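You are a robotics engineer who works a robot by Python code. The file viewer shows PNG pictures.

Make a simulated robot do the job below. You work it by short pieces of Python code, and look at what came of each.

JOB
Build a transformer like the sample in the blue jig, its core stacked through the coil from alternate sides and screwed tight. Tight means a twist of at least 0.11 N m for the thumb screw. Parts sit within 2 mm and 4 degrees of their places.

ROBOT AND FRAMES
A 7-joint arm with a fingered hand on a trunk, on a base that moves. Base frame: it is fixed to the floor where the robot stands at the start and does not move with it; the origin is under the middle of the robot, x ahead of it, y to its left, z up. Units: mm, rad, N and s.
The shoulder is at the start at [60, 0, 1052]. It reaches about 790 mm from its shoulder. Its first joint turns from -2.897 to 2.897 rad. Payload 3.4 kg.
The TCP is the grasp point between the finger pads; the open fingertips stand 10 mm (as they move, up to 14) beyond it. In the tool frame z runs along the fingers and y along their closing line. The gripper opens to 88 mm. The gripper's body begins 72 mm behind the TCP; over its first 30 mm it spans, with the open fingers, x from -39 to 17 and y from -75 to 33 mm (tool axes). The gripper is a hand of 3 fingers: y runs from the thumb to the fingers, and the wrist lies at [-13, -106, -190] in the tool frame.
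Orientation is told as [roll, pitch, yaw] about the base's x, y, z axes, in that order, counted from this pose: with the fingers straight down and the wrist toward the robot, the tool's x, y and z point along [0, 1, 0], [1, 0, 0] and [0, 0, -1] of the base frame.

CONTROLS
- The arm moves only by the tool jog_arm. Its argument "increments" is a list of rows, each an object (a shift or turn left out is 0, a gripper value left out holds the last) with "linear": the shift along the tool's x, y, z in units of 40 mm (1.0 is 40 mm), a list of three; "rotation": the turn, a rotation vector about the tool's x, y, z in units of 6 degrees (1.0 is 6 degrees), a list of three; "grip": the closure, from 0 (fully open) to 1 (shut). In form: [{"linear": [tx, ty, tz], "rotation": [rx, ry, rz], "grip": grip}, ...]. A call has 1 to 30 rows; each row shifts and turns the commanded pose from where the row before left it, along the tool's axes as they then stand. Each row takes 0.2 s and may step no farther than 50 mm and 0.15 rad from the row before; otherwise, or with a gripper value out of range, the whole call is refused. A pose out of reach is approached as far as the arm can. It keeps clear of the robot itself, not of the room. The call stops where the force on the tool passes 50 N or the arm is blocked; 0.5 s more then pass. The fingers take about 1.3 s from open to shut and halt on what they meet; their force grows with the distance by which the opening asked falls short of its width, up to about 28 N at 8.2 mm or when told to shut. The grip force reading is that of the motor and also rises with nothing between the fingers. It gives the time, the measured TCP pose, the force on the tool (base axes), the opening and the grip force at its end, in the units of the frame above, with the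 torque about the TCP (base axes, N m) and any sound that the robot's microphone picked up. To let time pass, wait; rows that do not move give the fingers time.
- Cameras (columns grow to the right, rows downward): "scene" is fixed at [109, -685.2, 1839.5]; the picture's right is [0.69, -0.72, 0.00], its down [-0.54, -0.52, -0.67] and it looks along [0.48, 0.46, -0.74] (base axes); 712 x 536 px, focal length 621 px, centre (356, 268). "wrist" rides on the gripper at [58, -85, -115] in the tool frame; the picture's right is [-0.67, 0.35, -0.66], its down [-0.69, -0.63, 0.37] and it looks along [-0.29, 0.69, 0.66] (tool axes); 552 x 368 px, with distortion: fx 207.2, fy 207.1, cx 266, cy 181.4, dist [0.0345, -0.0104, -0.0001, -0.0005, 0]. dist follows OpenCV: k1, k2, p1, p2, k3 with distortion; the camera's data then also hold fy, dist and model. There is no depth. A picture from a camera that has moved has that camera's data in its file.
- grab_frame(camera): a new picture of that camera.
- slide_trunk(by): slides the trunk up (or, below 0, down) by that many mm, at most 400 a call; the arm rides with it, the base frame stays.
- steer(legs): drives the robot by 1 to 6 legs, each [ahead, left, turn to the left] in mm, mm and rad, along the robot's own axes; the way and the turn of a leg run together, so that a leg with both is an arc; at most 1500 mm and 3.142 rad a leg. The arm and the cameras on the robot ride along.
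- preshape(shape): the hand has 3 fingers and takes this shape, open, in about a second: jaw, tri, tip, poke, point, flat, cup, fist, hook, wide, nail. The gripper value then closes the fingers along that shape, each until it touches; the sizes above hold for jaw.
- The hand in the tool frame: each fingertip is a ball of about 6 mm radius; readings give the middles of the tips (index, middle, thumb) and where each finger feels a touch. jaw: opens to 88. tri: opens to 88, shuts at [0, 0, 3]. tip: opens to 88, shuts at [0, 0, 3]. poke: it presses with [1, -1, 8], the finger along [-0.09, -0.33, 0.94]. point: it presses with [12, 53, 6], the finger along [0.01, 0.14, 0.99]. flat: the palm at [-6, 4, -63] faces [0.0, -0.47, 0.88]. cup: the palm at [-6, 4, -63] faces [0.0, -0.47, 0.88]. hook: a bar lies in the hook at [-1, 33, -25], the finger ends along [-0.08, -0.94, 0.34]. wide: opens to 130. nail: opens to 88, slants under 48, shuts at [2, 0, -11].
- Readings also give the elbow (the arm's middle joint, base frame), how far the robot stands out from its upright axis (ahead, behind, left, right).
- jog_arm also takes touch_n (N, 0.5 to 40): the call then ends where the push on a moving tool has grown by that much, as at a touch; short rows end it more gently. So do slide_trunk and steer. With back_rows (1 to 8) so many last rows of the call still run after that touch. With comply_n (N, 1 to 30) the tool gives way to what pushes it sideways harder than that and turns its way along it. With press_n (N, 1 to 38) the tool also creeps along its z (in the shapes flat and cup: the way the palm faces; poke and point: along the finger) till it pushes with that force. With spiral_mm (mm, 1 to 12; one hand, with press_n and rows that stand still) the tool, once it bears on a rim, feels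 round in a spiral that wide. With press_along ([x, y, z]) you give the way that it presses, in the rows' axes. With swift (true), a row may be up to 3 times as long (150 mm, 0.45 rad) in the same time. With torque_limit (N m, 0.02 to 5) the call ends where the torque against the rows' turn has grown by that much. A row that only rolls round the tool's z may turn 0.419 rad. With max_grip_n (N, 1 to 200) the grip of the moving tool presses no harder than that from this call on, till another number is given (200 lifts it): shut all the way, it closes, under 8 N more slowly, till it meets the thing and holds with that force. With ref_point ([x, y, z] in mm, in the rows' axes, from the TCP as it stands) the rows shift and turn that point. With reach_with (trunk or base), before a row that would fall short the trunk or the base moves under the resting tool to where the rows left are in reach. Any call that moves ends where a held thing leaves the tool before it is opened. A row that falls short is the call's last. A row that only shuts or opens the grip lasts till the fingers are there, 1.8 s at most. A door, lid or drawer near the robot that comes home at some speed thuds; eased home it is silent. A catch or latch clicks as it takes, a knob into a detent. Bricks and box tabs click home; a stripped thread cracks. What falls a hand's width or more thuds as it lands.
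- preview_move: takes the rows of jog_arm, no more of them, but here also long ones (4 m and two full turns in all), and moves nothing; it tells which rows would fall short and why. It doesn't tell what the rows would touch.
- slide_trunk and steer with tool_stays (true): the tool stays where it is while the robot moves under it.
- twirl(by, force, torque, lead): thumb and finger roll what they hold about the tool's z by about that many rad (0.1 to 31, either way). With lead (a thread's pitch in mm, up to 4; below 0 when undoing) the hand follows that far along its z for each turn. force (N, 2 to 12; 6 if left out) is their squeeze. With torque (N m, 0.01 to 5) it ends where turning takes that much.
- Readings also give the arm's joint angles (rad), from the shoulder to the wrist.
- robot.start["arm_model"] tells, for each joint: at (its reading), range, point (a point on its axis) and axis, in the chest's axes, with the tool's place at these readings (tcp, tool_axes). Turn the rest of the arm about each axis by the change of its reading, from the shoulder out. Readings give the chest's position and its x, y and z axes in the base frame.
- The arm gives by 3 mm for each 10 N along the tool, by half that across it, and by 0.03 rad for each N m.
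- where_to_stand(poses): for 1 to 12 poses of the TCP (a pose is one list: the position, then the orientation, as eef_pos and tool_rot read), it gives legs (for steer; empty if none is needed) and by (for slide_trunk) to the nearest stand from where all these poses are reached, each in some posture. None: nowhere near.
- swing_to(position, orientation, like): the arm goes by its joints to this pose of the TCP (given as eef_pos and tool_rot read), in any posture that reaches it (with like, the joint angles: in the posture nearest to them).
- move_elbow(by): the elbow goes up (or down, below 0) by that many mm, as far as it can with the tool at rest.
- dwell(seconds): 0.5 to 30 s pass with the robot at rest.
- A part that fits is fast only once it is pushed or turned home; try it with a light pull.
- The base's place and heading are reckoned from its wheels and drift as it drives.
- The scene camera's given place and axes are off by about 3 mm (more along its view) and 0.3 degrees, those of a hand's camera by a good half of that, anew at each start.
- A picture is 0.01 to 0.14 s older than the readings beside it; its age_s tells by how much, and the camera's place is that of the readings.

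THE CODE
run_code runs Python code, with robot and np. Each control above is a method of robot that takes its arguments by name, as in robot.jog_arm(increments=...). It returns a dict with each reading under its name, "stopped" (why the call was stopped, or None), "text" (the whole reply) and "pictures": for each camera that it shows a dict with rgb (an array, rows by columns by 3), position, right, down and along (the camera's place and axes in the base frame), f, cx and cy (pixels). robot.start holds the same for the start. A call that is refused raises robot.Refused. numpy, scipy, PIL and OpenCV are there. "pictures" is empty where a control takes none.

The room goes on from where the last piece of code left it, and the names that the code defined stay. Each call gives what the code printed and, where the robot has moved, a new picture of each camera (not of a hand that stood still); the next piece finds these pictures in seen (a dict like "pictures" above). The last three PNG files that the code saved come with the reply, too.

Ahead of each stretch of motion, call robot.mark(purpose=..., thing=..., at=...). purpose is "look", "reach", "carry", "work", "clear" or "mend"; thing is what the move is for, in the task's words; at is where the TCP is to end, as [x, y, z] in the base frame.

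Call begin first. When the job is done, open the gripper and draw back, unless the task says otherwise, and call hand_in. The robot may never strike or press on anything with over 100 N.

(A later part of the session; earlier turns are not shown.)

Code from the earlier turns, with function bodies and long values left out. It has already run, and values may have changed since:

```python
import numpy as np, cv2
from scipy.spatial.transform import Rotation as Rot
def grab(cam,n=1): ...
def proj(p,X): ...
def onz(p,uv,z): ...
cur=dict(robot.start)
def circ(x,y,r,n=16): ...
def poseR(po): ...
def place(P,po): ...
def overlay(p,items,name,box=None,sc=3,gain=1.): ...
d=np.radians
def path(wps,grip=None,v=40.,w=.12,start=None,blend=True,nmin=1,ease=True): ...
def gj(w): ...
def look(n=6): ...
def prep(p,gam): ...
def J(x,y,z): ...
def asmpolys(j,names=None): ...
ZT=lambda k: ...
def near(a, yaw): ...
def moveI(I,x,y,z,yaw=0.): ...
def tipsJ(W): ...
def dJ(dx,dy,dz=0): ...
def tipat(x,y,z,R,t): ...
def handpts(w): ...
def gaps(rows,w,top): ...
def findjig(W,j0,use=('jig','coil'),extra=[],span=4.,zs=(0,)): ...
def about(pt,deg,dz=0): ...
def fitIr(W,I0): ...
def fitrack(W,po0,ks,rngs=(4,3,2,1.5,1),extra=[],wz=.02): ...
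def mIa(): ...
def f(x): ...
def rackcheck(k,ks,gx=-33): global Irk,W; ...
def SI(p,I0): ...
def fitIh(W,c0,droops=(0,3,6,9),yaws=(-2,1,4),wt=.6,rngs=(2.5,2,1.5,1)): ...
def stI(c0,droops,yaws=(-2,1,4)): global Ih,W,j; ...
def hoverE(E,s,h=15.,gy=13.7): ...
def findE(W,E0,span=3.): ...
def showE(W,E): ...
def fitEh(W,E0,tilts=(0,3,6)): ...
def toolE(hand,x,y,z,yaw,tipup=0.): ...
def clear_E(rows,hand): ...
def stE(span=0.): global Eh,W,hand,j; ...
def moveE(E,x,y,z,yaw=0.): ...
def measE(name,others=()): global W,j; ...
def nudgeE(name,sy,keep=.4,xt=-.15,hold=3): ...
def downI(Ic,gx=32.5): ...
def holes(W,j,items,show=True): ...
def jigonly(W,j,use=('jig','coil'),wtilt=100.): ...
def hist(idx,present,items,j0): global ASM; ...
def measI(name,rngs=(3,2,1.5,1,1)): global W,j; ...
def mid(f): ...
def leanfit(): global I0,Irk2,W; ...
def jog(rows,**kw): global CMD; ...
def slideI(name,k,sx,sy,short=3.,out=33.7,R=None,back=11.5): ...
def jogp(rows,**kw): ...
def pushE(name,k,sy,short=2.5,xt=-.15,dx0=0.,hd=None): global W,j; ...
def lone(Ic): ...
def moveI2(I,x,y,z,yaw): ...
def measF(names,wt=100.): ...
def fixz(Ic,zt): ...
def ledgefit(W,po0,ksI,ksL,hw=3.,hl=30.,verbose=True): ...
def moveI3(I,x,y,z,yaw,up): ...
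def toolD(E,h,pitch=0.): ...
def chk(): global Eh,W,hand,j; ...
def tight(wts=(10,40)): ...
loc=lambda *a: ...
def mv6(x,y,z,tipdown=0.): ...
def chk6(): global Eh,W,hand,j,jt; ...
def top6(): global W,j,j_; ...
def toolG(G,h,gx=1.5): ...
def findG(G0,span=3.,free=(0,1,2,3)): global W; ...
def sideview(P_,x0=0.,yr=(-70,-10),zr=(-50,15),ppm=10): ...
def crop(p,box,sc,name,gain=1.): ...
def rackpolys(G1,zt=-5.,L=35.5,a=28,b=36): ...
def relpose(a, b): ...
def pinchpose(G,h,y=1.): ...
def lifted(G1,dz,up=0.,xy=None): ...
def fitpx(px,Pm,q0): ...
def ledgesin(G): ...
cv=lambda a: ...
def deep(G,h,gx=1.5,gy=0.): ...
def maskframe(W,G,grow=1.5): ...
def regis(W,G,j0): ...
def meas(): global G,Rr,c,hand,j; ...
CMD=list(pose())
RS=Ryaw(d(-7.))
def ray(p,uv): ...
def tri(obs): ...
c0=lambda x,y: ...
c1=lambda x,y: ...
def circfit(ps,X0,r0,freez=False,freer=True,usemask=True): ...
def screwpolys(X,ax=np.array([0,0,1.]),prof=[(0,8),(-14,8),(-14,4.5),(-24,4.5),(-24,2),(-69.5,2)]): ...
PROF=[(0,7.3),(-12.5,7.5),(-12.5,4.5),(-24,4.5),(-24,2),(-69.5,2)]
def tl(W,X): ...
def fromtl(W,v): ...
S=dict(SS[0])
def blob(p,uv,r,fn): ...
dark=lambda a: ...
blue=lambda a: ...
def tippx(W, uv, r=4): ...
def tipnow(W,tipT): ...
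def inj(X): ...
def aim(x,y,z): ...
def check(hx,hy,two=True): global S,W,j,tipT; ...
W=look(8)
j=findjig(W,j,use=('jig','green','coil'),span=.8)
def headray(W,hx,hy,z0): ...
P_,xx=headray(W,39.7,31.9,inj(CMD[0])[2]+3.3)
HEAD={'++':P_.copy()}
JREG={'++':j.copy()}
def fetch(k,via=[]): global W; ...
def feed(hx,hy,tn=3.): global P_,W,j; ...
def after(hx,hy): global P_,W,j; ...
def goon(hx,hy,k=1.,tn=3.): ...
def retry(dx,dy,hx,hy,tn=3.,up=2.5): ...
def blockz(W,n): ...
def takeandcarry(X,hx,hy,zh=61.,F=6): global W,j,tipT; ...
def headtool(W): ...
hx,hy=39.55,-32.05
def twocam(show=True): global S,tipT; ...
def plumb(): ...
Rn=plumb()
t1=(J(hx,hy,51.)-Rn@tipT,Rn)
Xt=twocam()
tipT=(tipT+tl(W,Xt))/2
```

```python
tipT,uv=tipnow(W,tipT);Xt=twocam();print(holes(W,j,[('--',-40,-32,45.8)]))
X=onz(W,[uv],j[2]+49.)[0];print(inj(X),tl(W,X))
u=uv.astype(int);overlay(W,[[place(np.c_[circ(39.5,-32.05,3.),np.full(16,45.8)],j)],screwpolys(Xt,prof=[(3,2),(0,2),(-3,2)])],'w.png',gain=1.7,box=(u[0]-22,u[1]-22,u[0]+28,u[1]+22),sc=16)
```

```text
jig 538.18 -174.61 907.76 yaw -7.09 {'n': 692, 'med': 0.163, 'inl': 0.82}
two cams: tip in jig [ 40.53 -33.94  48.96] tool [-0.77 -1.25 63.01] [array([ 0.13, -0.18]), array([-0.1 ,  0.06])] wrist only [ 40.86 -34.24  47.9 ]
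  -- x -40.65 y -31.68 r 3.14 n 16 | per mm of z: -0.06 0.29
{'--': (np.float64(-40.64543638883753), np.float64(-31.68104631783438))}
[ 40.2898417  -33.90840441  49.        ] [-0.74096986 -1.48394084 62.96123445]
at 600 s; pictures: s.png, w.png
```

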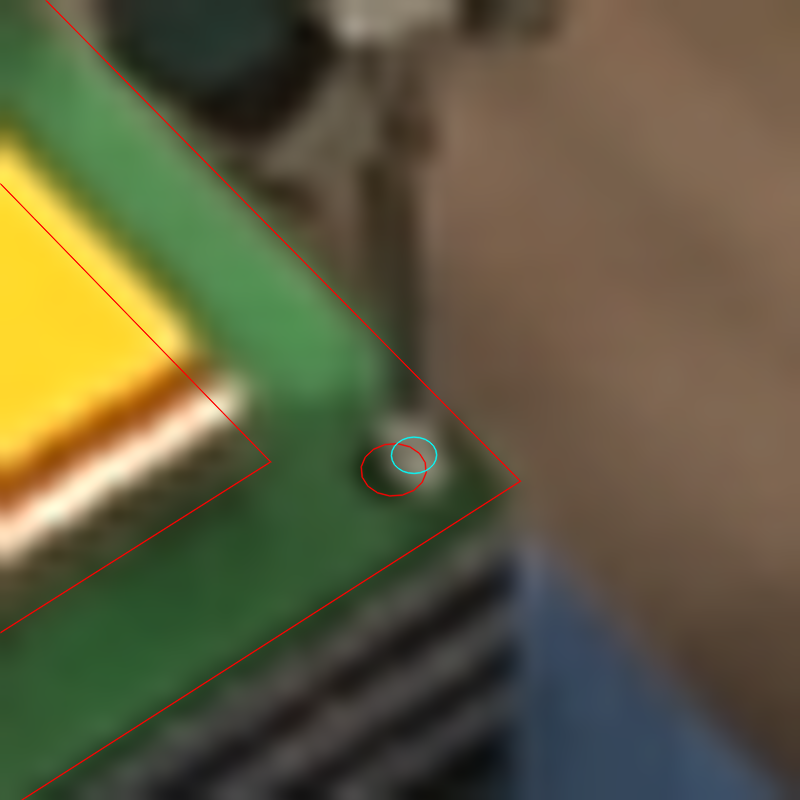

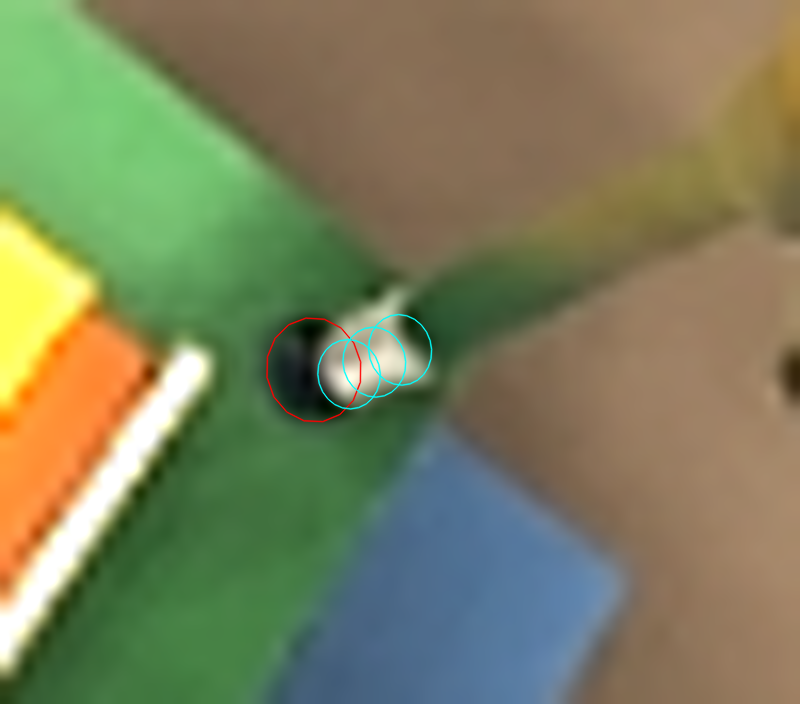

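```python
tipT=tl(W,Xt)
t0=(CMD[0]+[0,0,2.5],CMD[1]);t1=aim(hx,hy,51.2)
robot.mark(purpose='mend',thing='thumb screw',at=[float(a) for a in t1[0]])
jogp(path([t0],start=tuple(CMD))+[{}]+path([t1],v=2,start=t0)+[{}]*3);check(hx,hy,False);Xt=twocam();Rn=plumb()
```

```text
t 601.2 stop None p [573.1, -214.1, 1017.7] rot [0.024, -0.038, -0.12] F [-0.5, 0.7, -0.4] T [0.01, -0.01, -0.03] w 8.7 ff 6.5
   meas-cmd [0.66 0.97 0.35] [ 0.17 -0.17  0.15] rows 8 q [-0.82, 0.154, -0.695, 1.894, 0.04, 0.449, 0.14]
jig 537.76 -178.20 903.39 yaw -7.05 {'n': 592, 'med': 0.232, 'inl': 0.82}
tip in tool [ 0.49 -2.36 63.01] in jig [ 38.97 -30.31  50.94] off [-0.58  1.74] [[1.0, 8.9, 3.4], [-7.1, -2.6, -48.3], [-0.2, -11.9, 3.2]] [[0.7, 6.7, 2.5], None, [1.6, -7.9, 3.3]]
jig 538.21 -174.53 907.68 yaw -7.05 {'n': 689, 'med': 0.164, 'inl': 0.82}
two cams: tip in jig [ 38.96 -30.46  50.34] tool [ 0.32 -2.39 63.61] [array([-0.19,  0.26]), array([ 0.08, -0.14])] wrist only [ 38.97 -30.31  50.94]
head [ 3.23 -0.56 -5.47] tilt fix deg [1.16 0.38 0.  ]
at 601 s; pictures: scene, wrist, w.png, s.png
```

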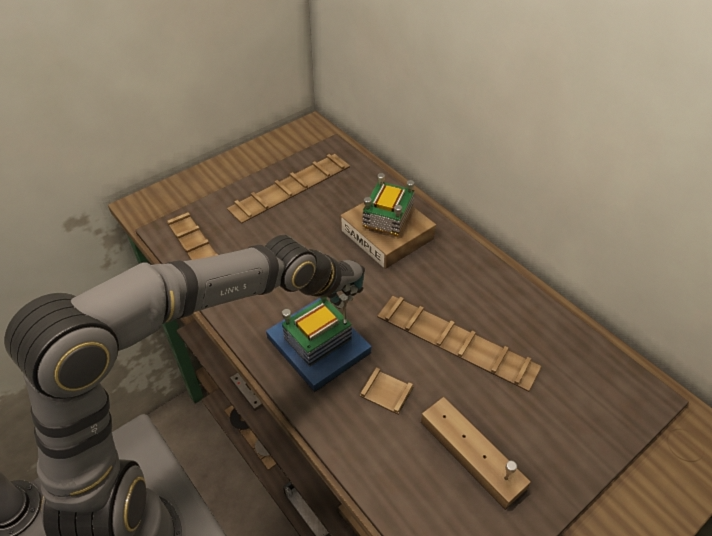

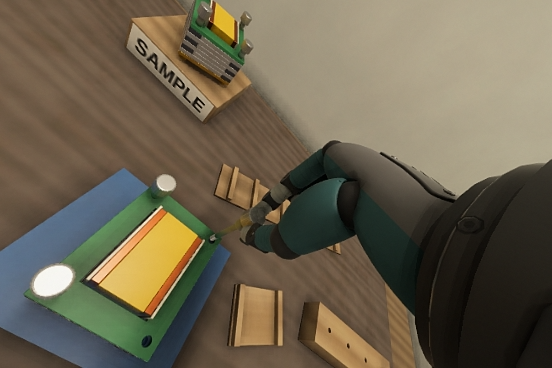

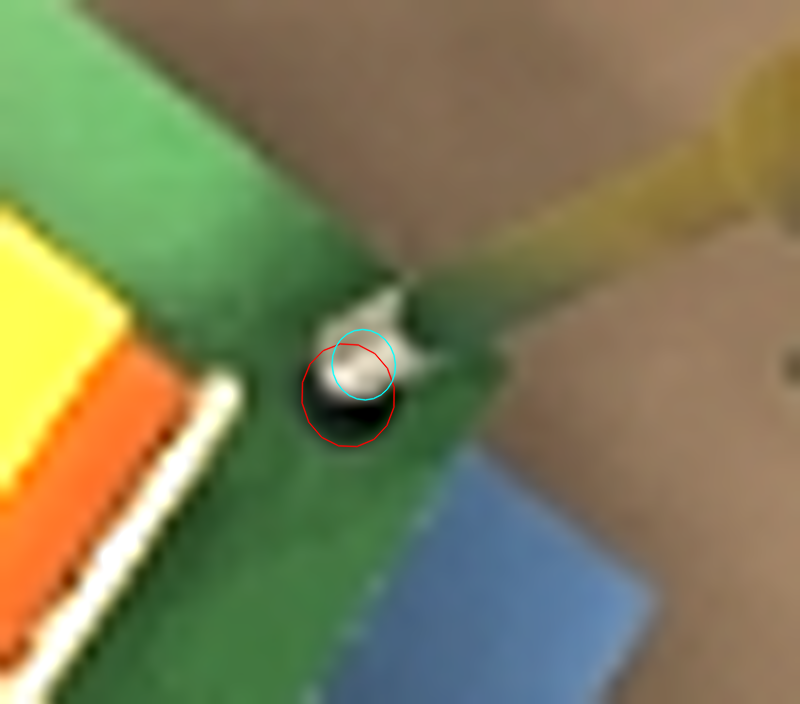

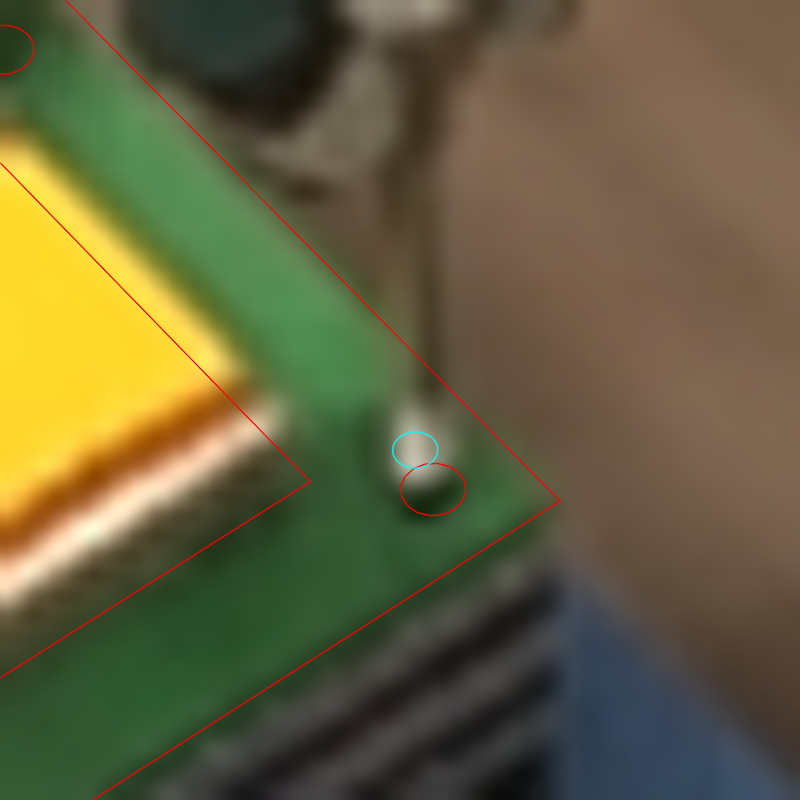

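```python
tipT=(tipT+tl(W,Xt))/2
t1=aim(hx,hy+.2,50.3)
jogp(path([t1],v=2,start=tuple(CMD))+[{}]*3);check(hx,hy,False);Xt=twocam()
```

```text
t 602.1 stop None p [574.7, -216.2, 1017.8] rot [0.027, -0.037, -0.121] F [0.2, 0.0, -0.7] T [-0.03, -0.02, 0.0] w 8.7 ff 5.9
   meas-cmd [1.67 0.19 0.78] [ 0.35 -0.14  0.1 ] rows 4 q [-0.812, 0.159, -0.691, 1.888, 0.051, 0.449, 0.129]
jig 537.00 -178.14 903.26 yaw -7.15 {'n': 585, 'med': 0.216, 'inl': 0.83}
tip in tool [ 0.45 -2.24 63.31] in jig [ 40.63 -31.37  50.44] off [1.08 0.68] [[1.0, 8.9, 3.4], [-7.1, -2.6, -48.3], [-0.2, -11.9, 3.2]] [[1.4, 5.3, 3.3], None, [0.5, -8.3, 2.4]]
jig 538.34 -174.33 907.32 yaw -7.03 {'n': 687, 'med': 0.166, 'inl': 0.83}
two cams: tip in jig [ 40.82 -31.55  49.82] tool [ 0.26 -2.07 63.93] [array([-0.07,  0.1 ]), array([ 0.02, -0.07])] wrist only [ 40.63 -31.37  50.44]
at 602 s; pictures: scene, wrist, w.png, s.png
```

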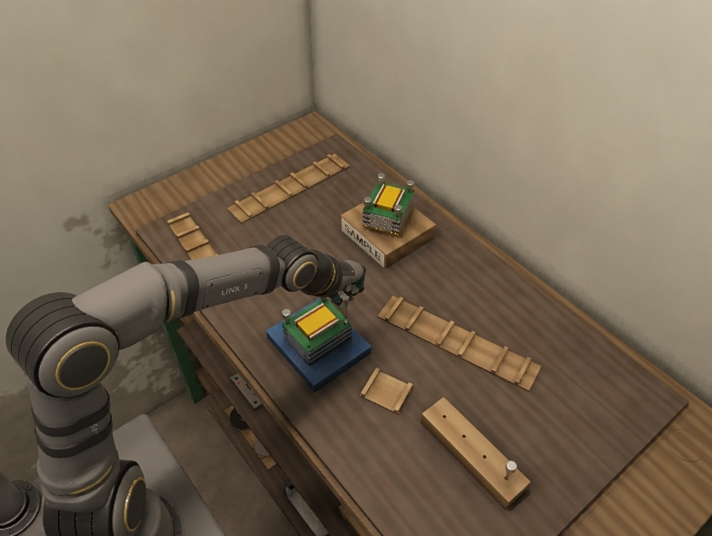

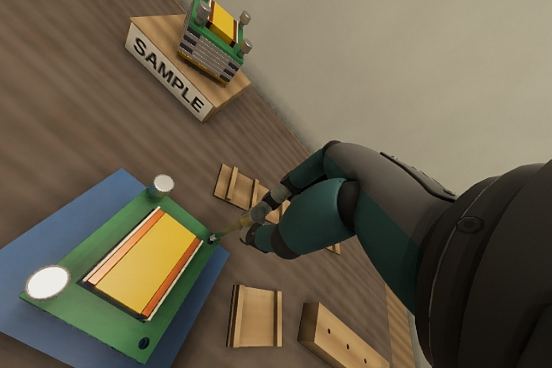

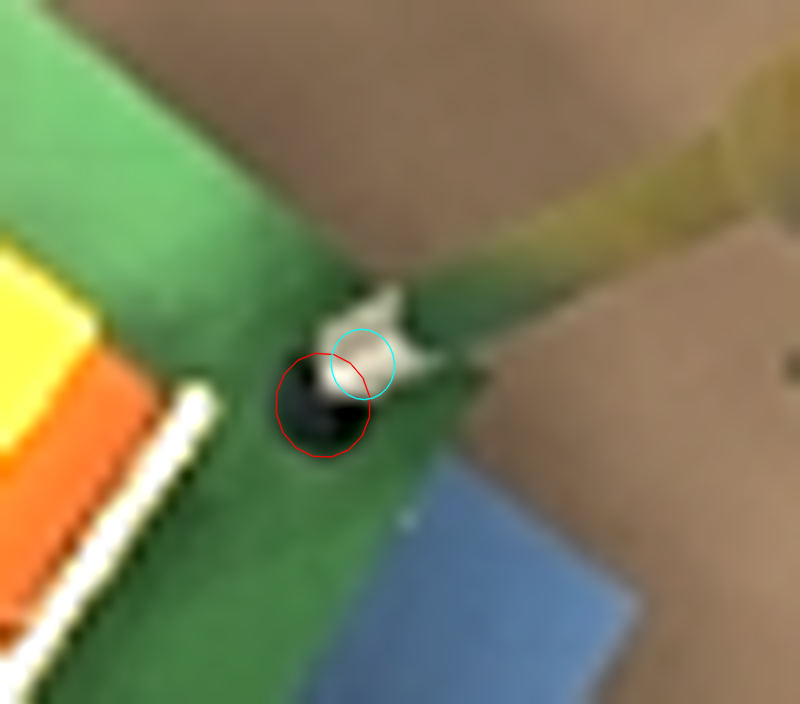

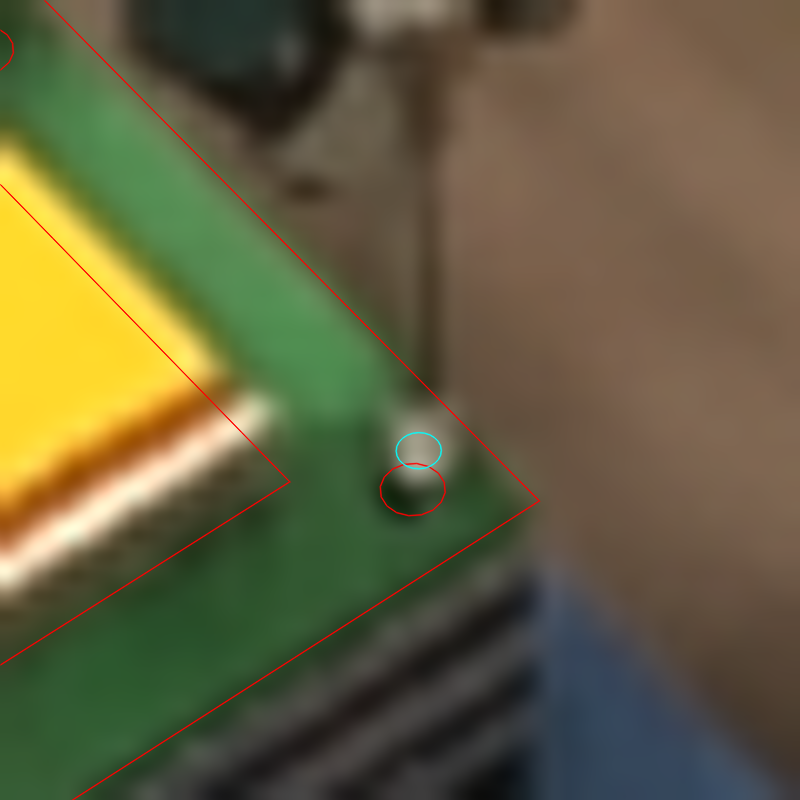

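```python
tipT=(tipT+tl(W,Xt))/2
j[:2]=(j[:2]*.55+np.array([538.,-178.05])*.45)
feed(39.5,-32.0,tn=3.5)
```

```text
t 604.3 stop stopped in row 8: the force on the tool changed by as much as was asked; the commanded pose now lies on the row's line, as far along as the tool got p [572.1, -216.1, 1000.5] rot [0.027, -0.037, -0.121] F [-0.4, -0.3, 1.3] T [0.01, 0.01, -0.02] w 9.3 ff 6.0
   meas-cmd [-0.25  0.31  0.  ] [ 0.35 -0.14  0.1 ] rows 15 q [-0.796, 0.18, -0.674, 1.927, 0.075, 0.394, 0.112]
jig 538.22 -178.47 904.08 yaw -7.10 {'n': 580, 'med': 0.224, 'inl': 0.79}
[[-0.6, 9.5, 4.5], [-7.1, -2.6, -48.3], [1.0, -10.5, 1.3]] [[0.8, 7.0, 3.3], None, [2.1, -6.9, 2.3]] TCP in jig [ 38.56 -33.43  96.42]
head in jig [ 40.56 -30.09 101.38] tool [ 3.45  2.2  -4.79]
at 604 s; pictures: scene, wrist, w.png
```

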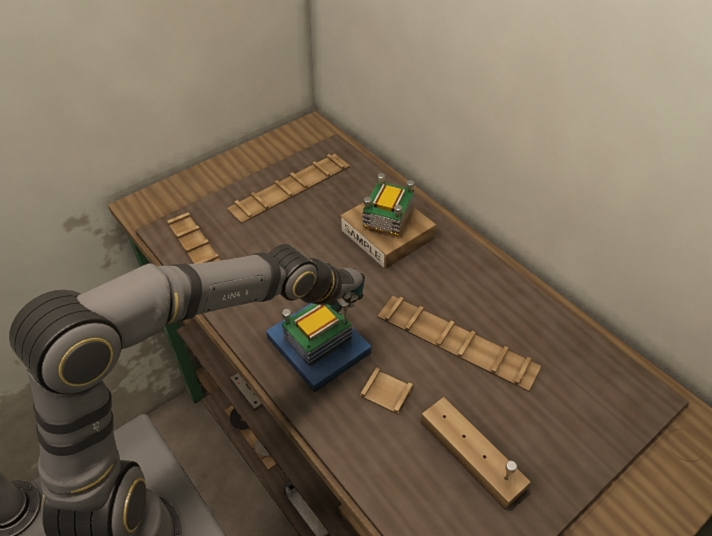

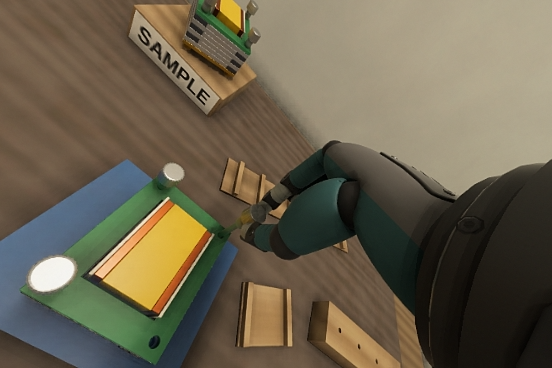

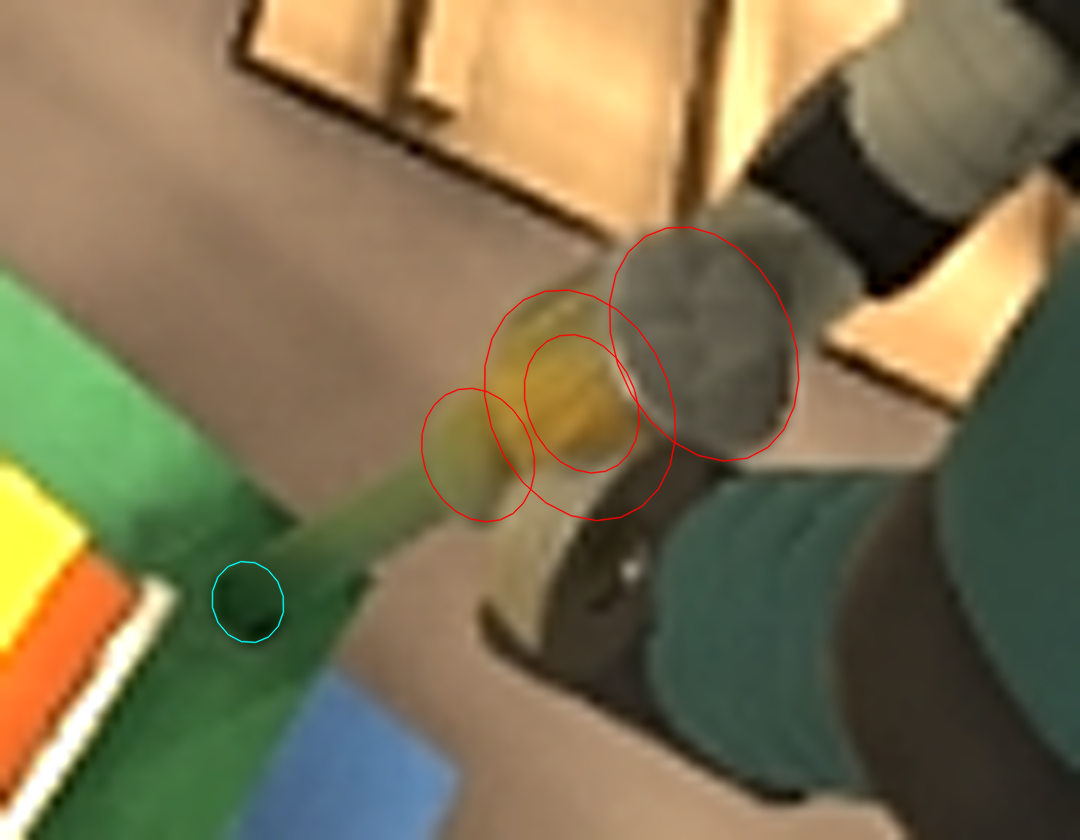

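```python
robot.mark(purpose='carry',thing='thumb screw',at=[float(a) for a in J(39.5,-32,72)])
retry(-.2,-.9,39.55,-32.0,up=2.2,tn=3.5)
```

```text
t 606.3 stop stopped in row 8: the force on the tool changed by as much as was asked; the commanded pose now lies on the row's line, as far along as the tool got p [572.8, -216.8, 1000.9] rot [0.027, -0.037, -0.121] F [-0.1, -0.5, 0.0] T [0.02, -0.02, 0.02] w 7.0 ff 5.3
   meas-cmd [ 0.45 -0.39  0.  ] [ 0.35 -0.14  0.1 ] rows 14 q [-0.791, 0.18, -0.67, 1.929, 0.079, 0.391, 0.108]
jig 538.50 -177.71 905.40 yaw -7.04 {'n': 582, 'med': 0.242, 'inl': 0.8}
[[2.4, 3.9, 2.3], [-7.1, -2.6, -48.3], [0.0, -5.7, 0.2]] None TCP in jig [ 38.35 -34.26  95.5 ]
head in jig [ 40.23 -30.78  99.07] tool [ 3.57  2.03 -3.4 ]
at 606 s; pictures: scene, wrist, w.png
```

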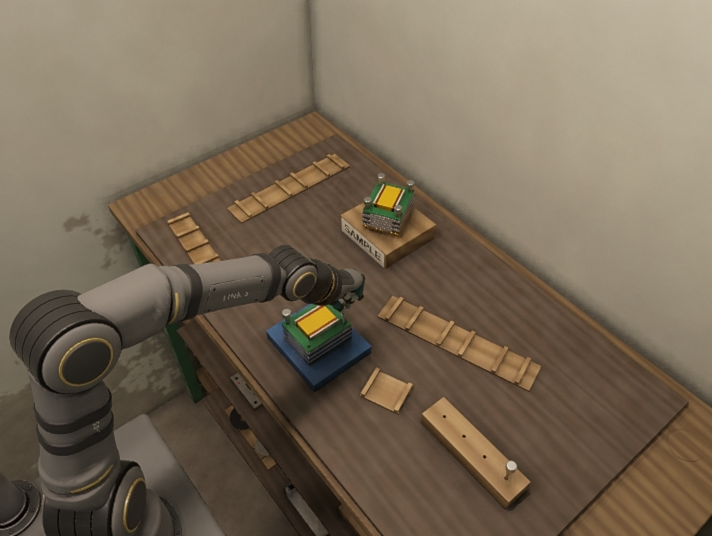

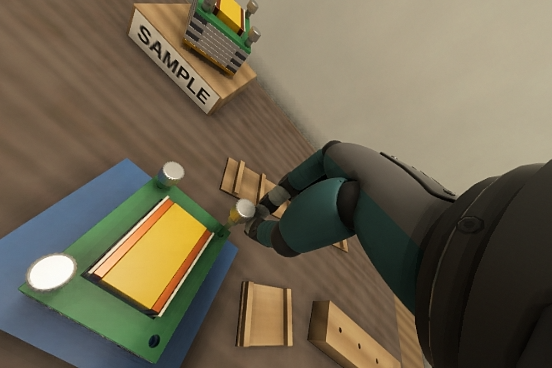

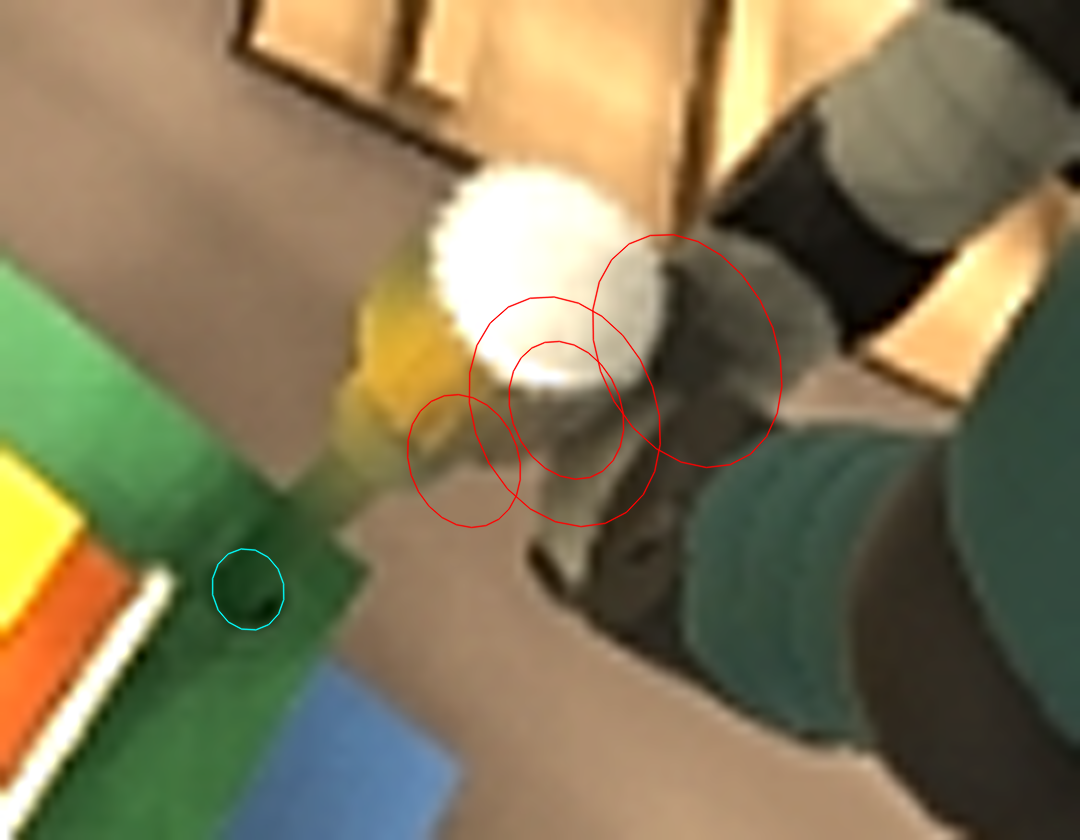

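```python
X=onz(W,[(245.2,207.5)],j[2]+99.8)[0];xx,n_,m_=circfit([W],X,7.2,freer=False,usemask=False);print(inj(xx[:3]),tl(W,xx[:3]),m_)
S=grab('scene',12);u=proj(S,xx[:3])[0].astype(int);crop(S,(u[0]-30,u[1]-22,u[0]+30,u[1]+38),14,'s.png',1.3)
piv=J(39.6,-32,37.);ax=xx[:3]-piv;ax/=np.linalg.norm(ax);print('lean deg',np.degrees(poseR(j).T@ax)[:2])
overlay(W,[screwpolys(xx[:3],ax,prof=PROF[:4]+[(-54,2)])],'w.png',gain=1.7,box=(200,185,290,255),sc=12)
```

```text
[ 36.50084127 -20.21666071  99.79999734] [14.15784838 -1.65113511 -3.98967586] 0.574738504111996
lean deg [-2.77576803 10.55377261]
at 606 s; pictures: s.png, w.png
```

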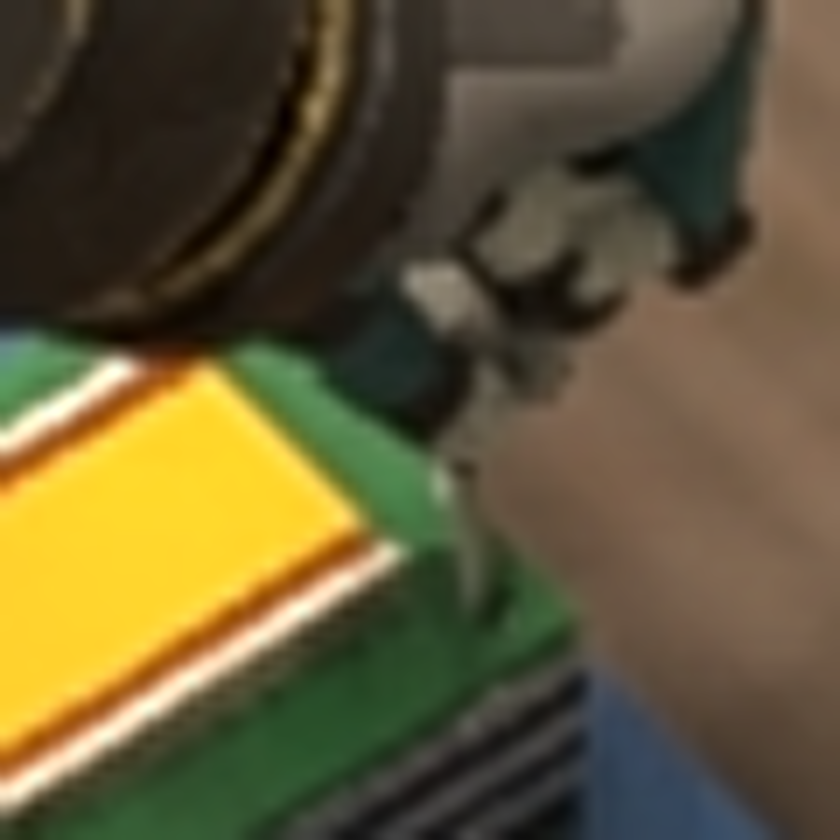

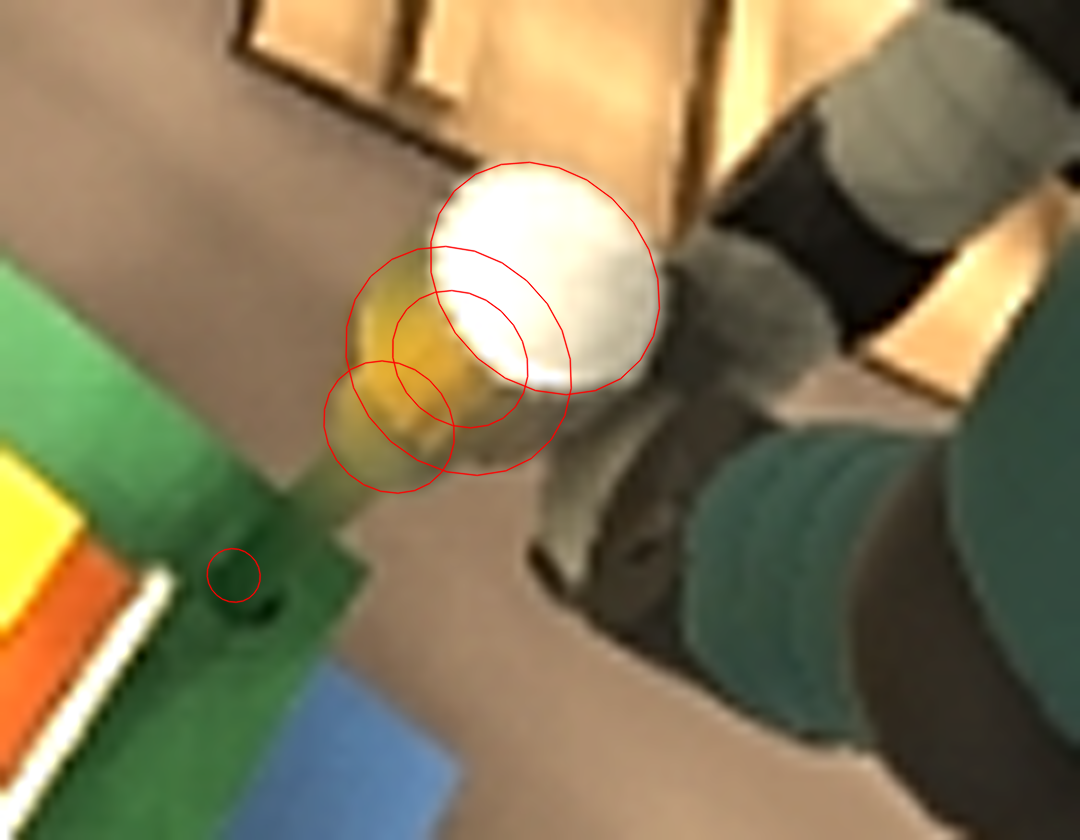

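```python
Hh=xx[:3].copy()
Rl=Rot.from_rotvec(np.cross([0,0,1.],ax)/np.linalg.norm(np.cross([0,0,1.],ax))*np.arccos(ax[2])).as_matrix()@RS
pg=Hh-Rl@[-.6,0,-3.]
robot.mark(purpose='mend',thing='thumb screw',at=[float(a) for a in pg])
jogp([{'grip':gj(32)}]+path([(pg,Rl)],v=5,w=.07,start=tuple(CMD))+[{},{}])
W=look(8);prep(W,1.);j=findjig(W,j,use=('jig','green','coil'),span=.8)
x2,n_,m_=circfit([W],Hh,7.2,freer=False,usemask=False);print(inj(x2[:3]),tl(W,x2[:3]),m_,cur['fingertips'])
print(holes(W,j,[('--',-40,-32,45.8)]))
overlay(W,[screwpolys(x2[:3],ax,prof=PROF[:4]+[(-54,2)]),asmpolys(j,['green'])],'w.png',gain=1.7,box=(200,185,290,255),sc=12)
```

```text
t 608.6 stop None p [572.7, -204.2, 1001.3] rot [-0.179, -0.05, -0.112] F [0.6, 0.1, -0.2] T [-0.01, 0.04, -0.01] w 32.4 ff 0.0
   meas-cmd [ 0.31 -1.97 -0.85] [ 0.36 -0.14  0.34] rows 8 q [-1.066, 0.248, -0.841, 1.89, -0.314, 0.464, 0.468]
jig 538.04 -177.07 904.65 yaw -7.13 {'n': 601, 'med': 0.295, 'inl': 0.76}
[ 34.56198508 -19.81819936 100.55015852] [ 0.3366965  -2.48274277 -3.29662263] 0.3581673401790393 [[-0.1, 21.5, 3.1], [-7.5, -2.5, -40.7], [0.0, -23.3, 1.3]]
  -- x -40.56 y -31.79 r 3.10 n 16 | per mm of z: -0.09 0.58
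{'--': (np.float64(-40.56314811014184), np.float64(-31.787952046890133))}
at 609 s; pictures: scene, wrist, w.png
```

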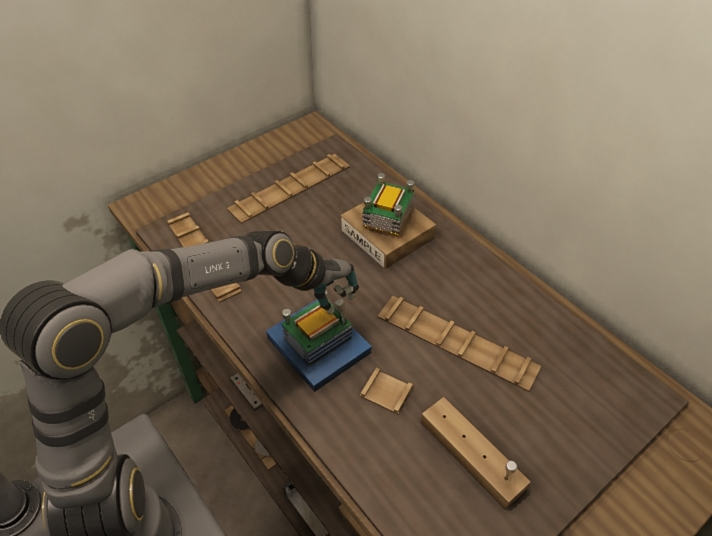

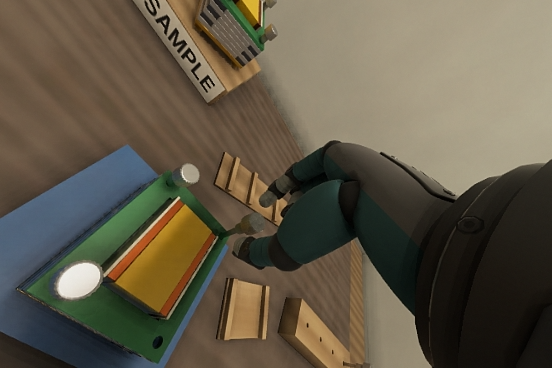

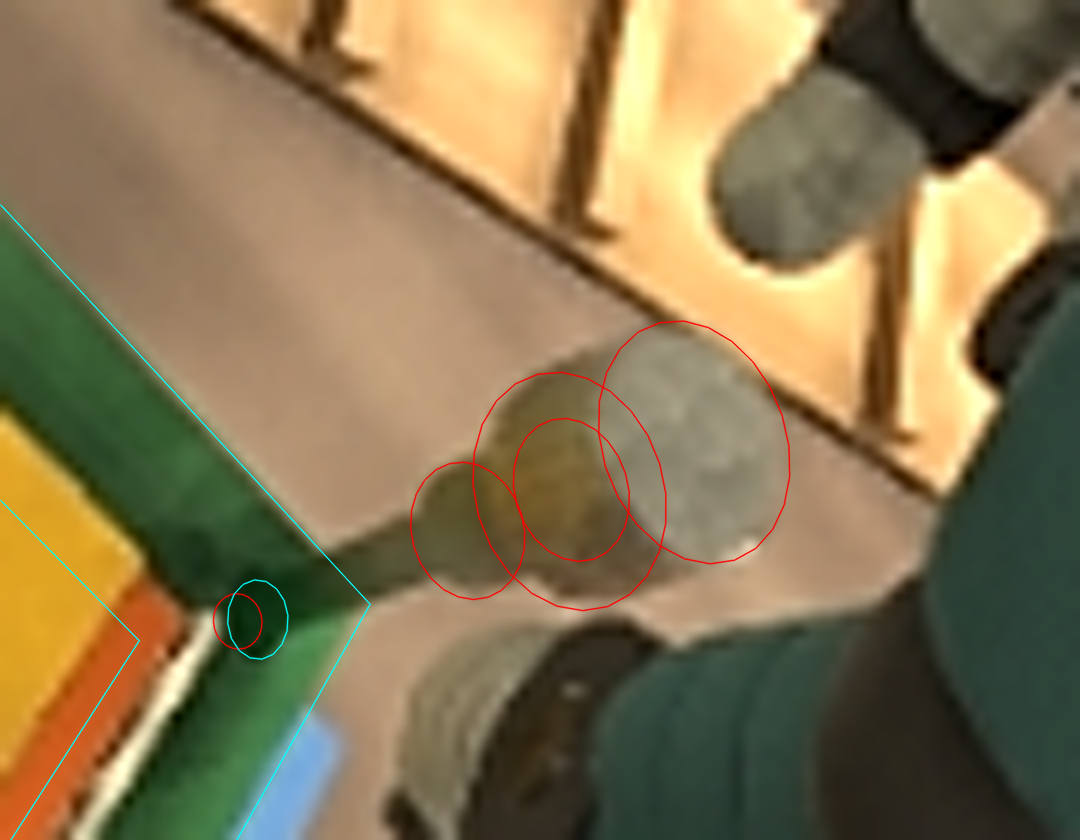

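```python
Hh=x2[:3].copy();pg=Hh-CMD[1]@[-.4,-.5,-3.3]
jogp(path([(pg,CMD[1])],start=tuple(CMD))+[{},{'grip':1.0},{}],max_grip_n=7)
print(cur['fingertips'],cur.get('touch'));t_=cur.get('touch');assert t_ and t_[0] and t_[2] and abs(t_[0][0])<3 and abs(t_[2][0])<3
W=look(8);prep(W,1.);j=findjig(W,j,use=('jig','green','coil'),span=.8)
x2,n_,m_=circfit([W],Hh,7.2,freer=False,usemask=False);hT=tl(W,x2[:3]);print(inj(x2[:3]),hT,m_)
def headto(x,y,z,R_): return J(x,y,z)-R_@hT,R_
zh=inj(x2[:3])[2]
a1=headto(39.6,-35.5,zh+2.2,Rot.from_rotvec(poseR(j)@[d(2.5),0,0]).as_matrix()@RS);a2=headto(39.6,-32.1,zh+2.2,RS)
robot.mark(purpose='mend',thing='thumb screw',at=[float(a) for a in a2[0]])
jogp(path([a1],v=4,w=.06,start=tuple(CMD))+[{}]+path([a2],v=2,w=.03,start=a1)+[{}]*2);after(39.55,-32.05)
```

```text
t 611.0 stop None p [570.2, -202.3, 1000.1] rot [-0.179, -0.05, -0.112] F [0.1, 0.6, -0.1] T [0.05, 0.0, -0.03] w 10.5 ff 3.2
   meas-cmd [-0.3  -0.99 -1.81] [ 0.36 -0.14  0.34] rows 4 q [-1.08, 0.243, -0.848, 1.901, -0.326, 0.463, 0.483]
[[0.2, 11.3, 2.5], [-7.3, -3.6, -43.9], [-0.1, -11.3, 2.5]] [[-1.2, 6.5, 2.2], None, [0.3, -7.2, 1.8]]
jig 538.23 -177.43 905.73 yaw -7.14 {'n': 604, 'med': 0.279, 'inl': 0.76}
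[ 34.40887247 -19.27817312  99.47384989] [-0.17501395 -0.42185988 -3.33492312] 0.6243356533552924
t 613.8 stop None p [571.6, -215.7, 1003.5] rot [0.003, -0.003, -0.119] F [-0.4, -0.1, 0.8] T [0.0, 0.0, 0.0] w 10.6 ff 3.5
   meas-cmd [-2.37 -1.62 -0.57] [ 0.15 -0.19  0.18] rows 13 q [-0.791, 0.197, -0.667, 1.881, 0.052, 0.461, 0.129]
jig 539.51 -177.01 904.42 yaw -7.19 {'n': 599, 'med': 0.218, 'inl': 0.82}
[[1.3, 12.3, 3.3], [-7.3, -3.1, -45.9], [0.9, -11.8, 2.0]] [[0.1, 8.1, 4.1], None, [-0.5, -7.0, 3.1]] TCP in jig [ 38.82 -32.47  99.65]
head in jig [ 40.2  -31.03 104.41] tool [ 1.44  1.4  -4.76]
at 614 s; pictures: scene, wrist, w.png
```

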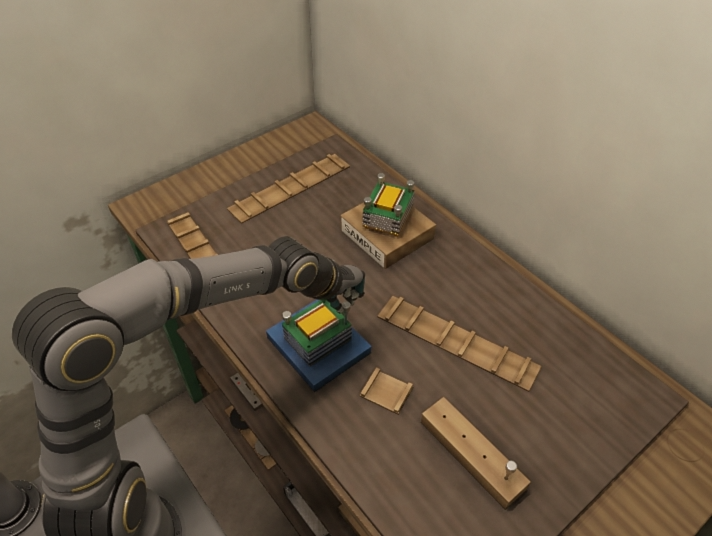

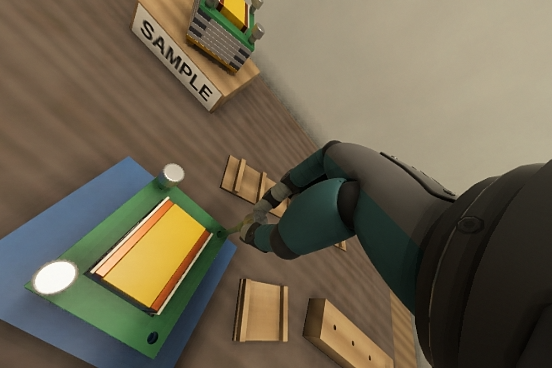

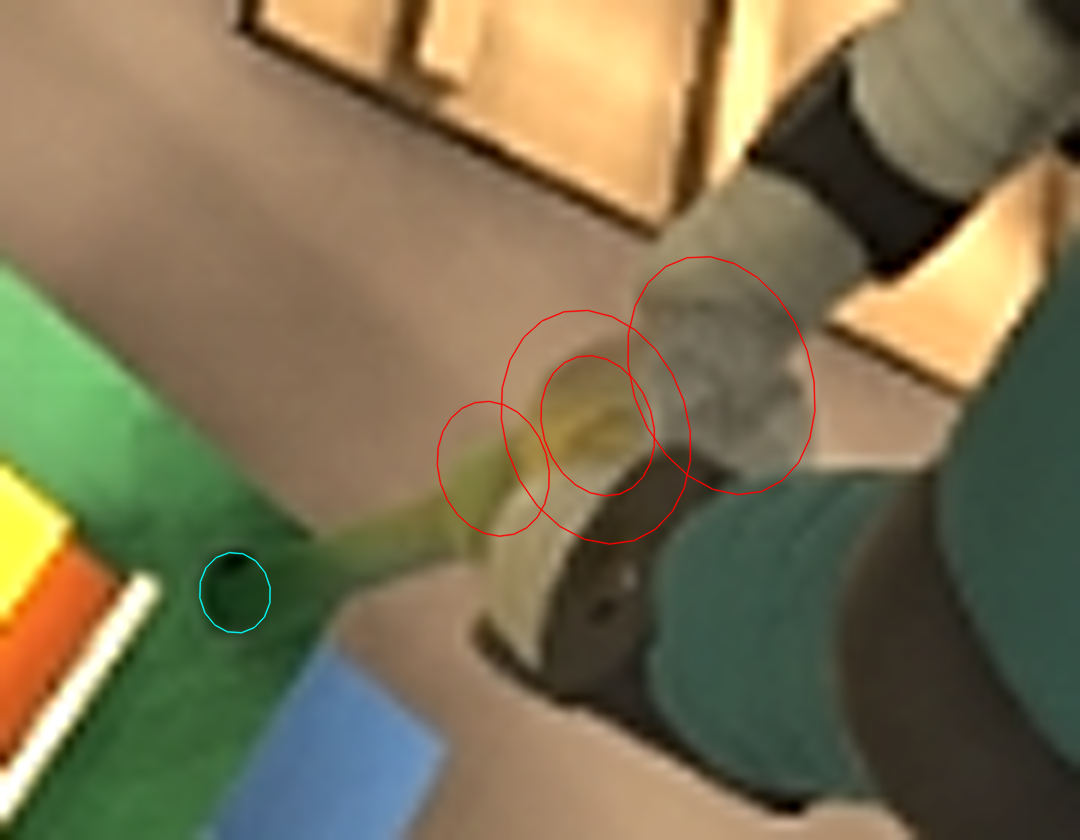

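```python
def down(dx,dy,hx,hy,tn=3.):
    p1=CMD[0]+poseR(j)@[dx,dy,0];p2=p1.copy();p2[2]=j[2]+70.;R_=CMD[1]
    jogp(path([(p1+[0,0,-.5],R_)],start=tuple(CMD))+path([(p2,R_)],v=3.5,start=(p1+[0,0,-.5],R_))+[{}],touch_n=tn);after(hx,hy)
robot.mark(purpose='carry',thing='thumb screw',at=[float(a) for a in J(39.5,-32,72)])
down(.1,.3,39.55,-32.05)
```

```text
t 616.9 stop stopped in row 12: the force on the tool changed by as much as was asked; the commanded pose now lies on the row's line, as far along as the tool got p [573.5, -213.2, 974.3] rot [0.003, -0.003, -0.119] F [-0.5, 0.4, 0.9] T [0.03, 0.0, 0.0] w 8.8 ff 4.2
   meas-cmd [-0.61  0.59 -0.12] [ 0.15 -0.19  0.18] rows 12 q [-0.756, 0.248, -0.63, 1.922, 0.105, 0.377, 0.098]
jig 538.79 -178.36 903.29 yaw -7.13 {'n': 537, 'med': 0.221, 'inl': 0.82}
[[1.0, 9.7, 2.9], [-7.3, -3.1, -45.9], [0.5, -11.4, 1.9]] [[0.1, 8.0, 2.7], None, [0.5, -8.2, 2.0]] TCP in jig [ 39.44 -30.77  71.13]
head in jig [ 39.43 -32.22  72.87] tool [-1.45 -0.02 -1.74]
at 617 s; pictures: scene, wrist, w.png
```

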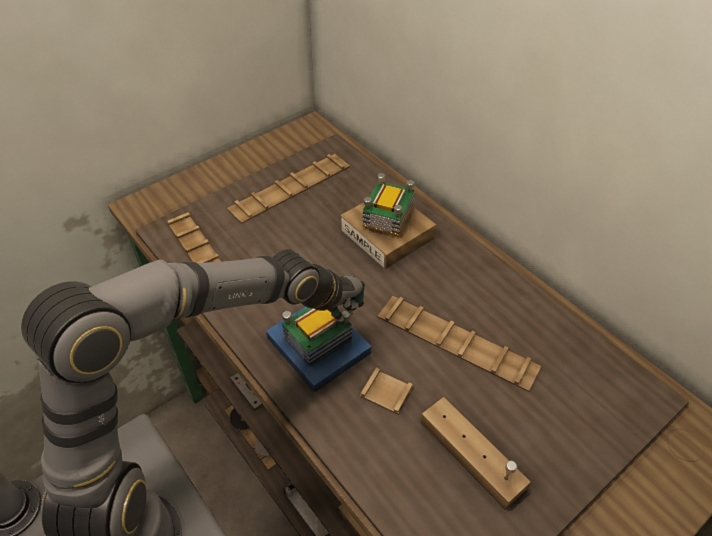

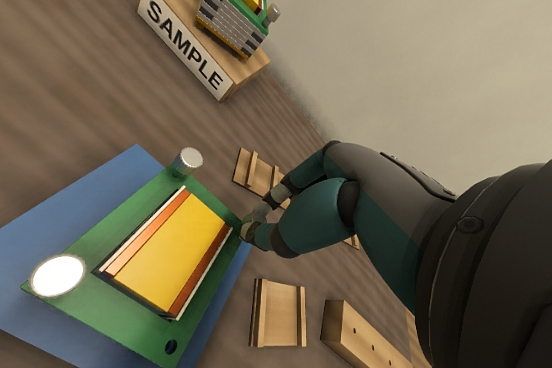

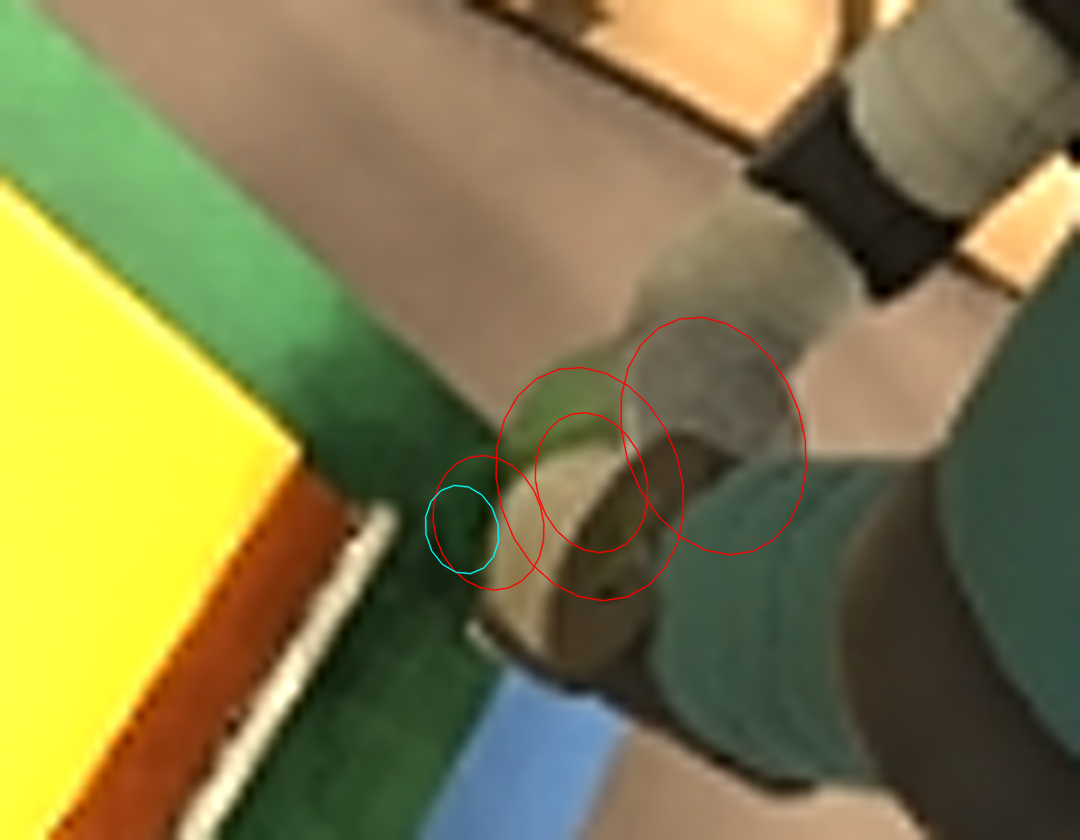

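```python
HEAD['+-']=P_.copy();JREG['+-']=j.copy();W3=W;j3=j.copy()
X=fetch(3);zb=blockz(W,3);print(W['est']-W['tp'])
S=grab('scene',12);prep(S,1.);crop(S,(270,275,370,370),10,'s.png',1.2)
```

```text
t 618.3 stop None p [573.6, -213.3, 973.8] rot [0.003, -0.003, -0.119] F [0.9, 0.3, 0.9] T [-0.04, 0.04, -0.01] w 29.6 ff 0.0
   meas-cmd [-0.51  0.49 -0.62] [ 0.15 -0.19  0.18] rows 1 q [-0.754, 0.25, -0.628, 1.922, 0.106, 0.375, 0.096]
t 621.5 stop None p [554.6, -582.9, 978.1] rot [0.003, -0.003, -0.117] F [-0.1, -0.3, 0.1] T [0.02, 0.01, -0.02] w 30.6 ff 0.1
   meas-cmd [ 1.2 -1.4  0.3] [ 0.15 -0.19  0.3 ] rows 15 q [0.353, 0.709, -0.48, 1.241, 0.934, 0.899, -1.136]
screw [ 552.19 -579.96  957.8     7.1 ] [39] 0.18 tool [ 1.33 -1.46 20.  ] [[0.4, 21.6, 2.9], [-6.9, -3.4, -40.3], [0.2, -21.2, 3.0]]
spacing 44.94 block z 911.76 [[ 568.84 -445.98  911.76]
 [ 563.26 -490.55  911.76]
 [ 557.72 -535.29  911.76]]
[ 1.44044781 -1.55558669  0.89927131]
at 622 s; pictures: scene, wrist, w.png, s.png
```

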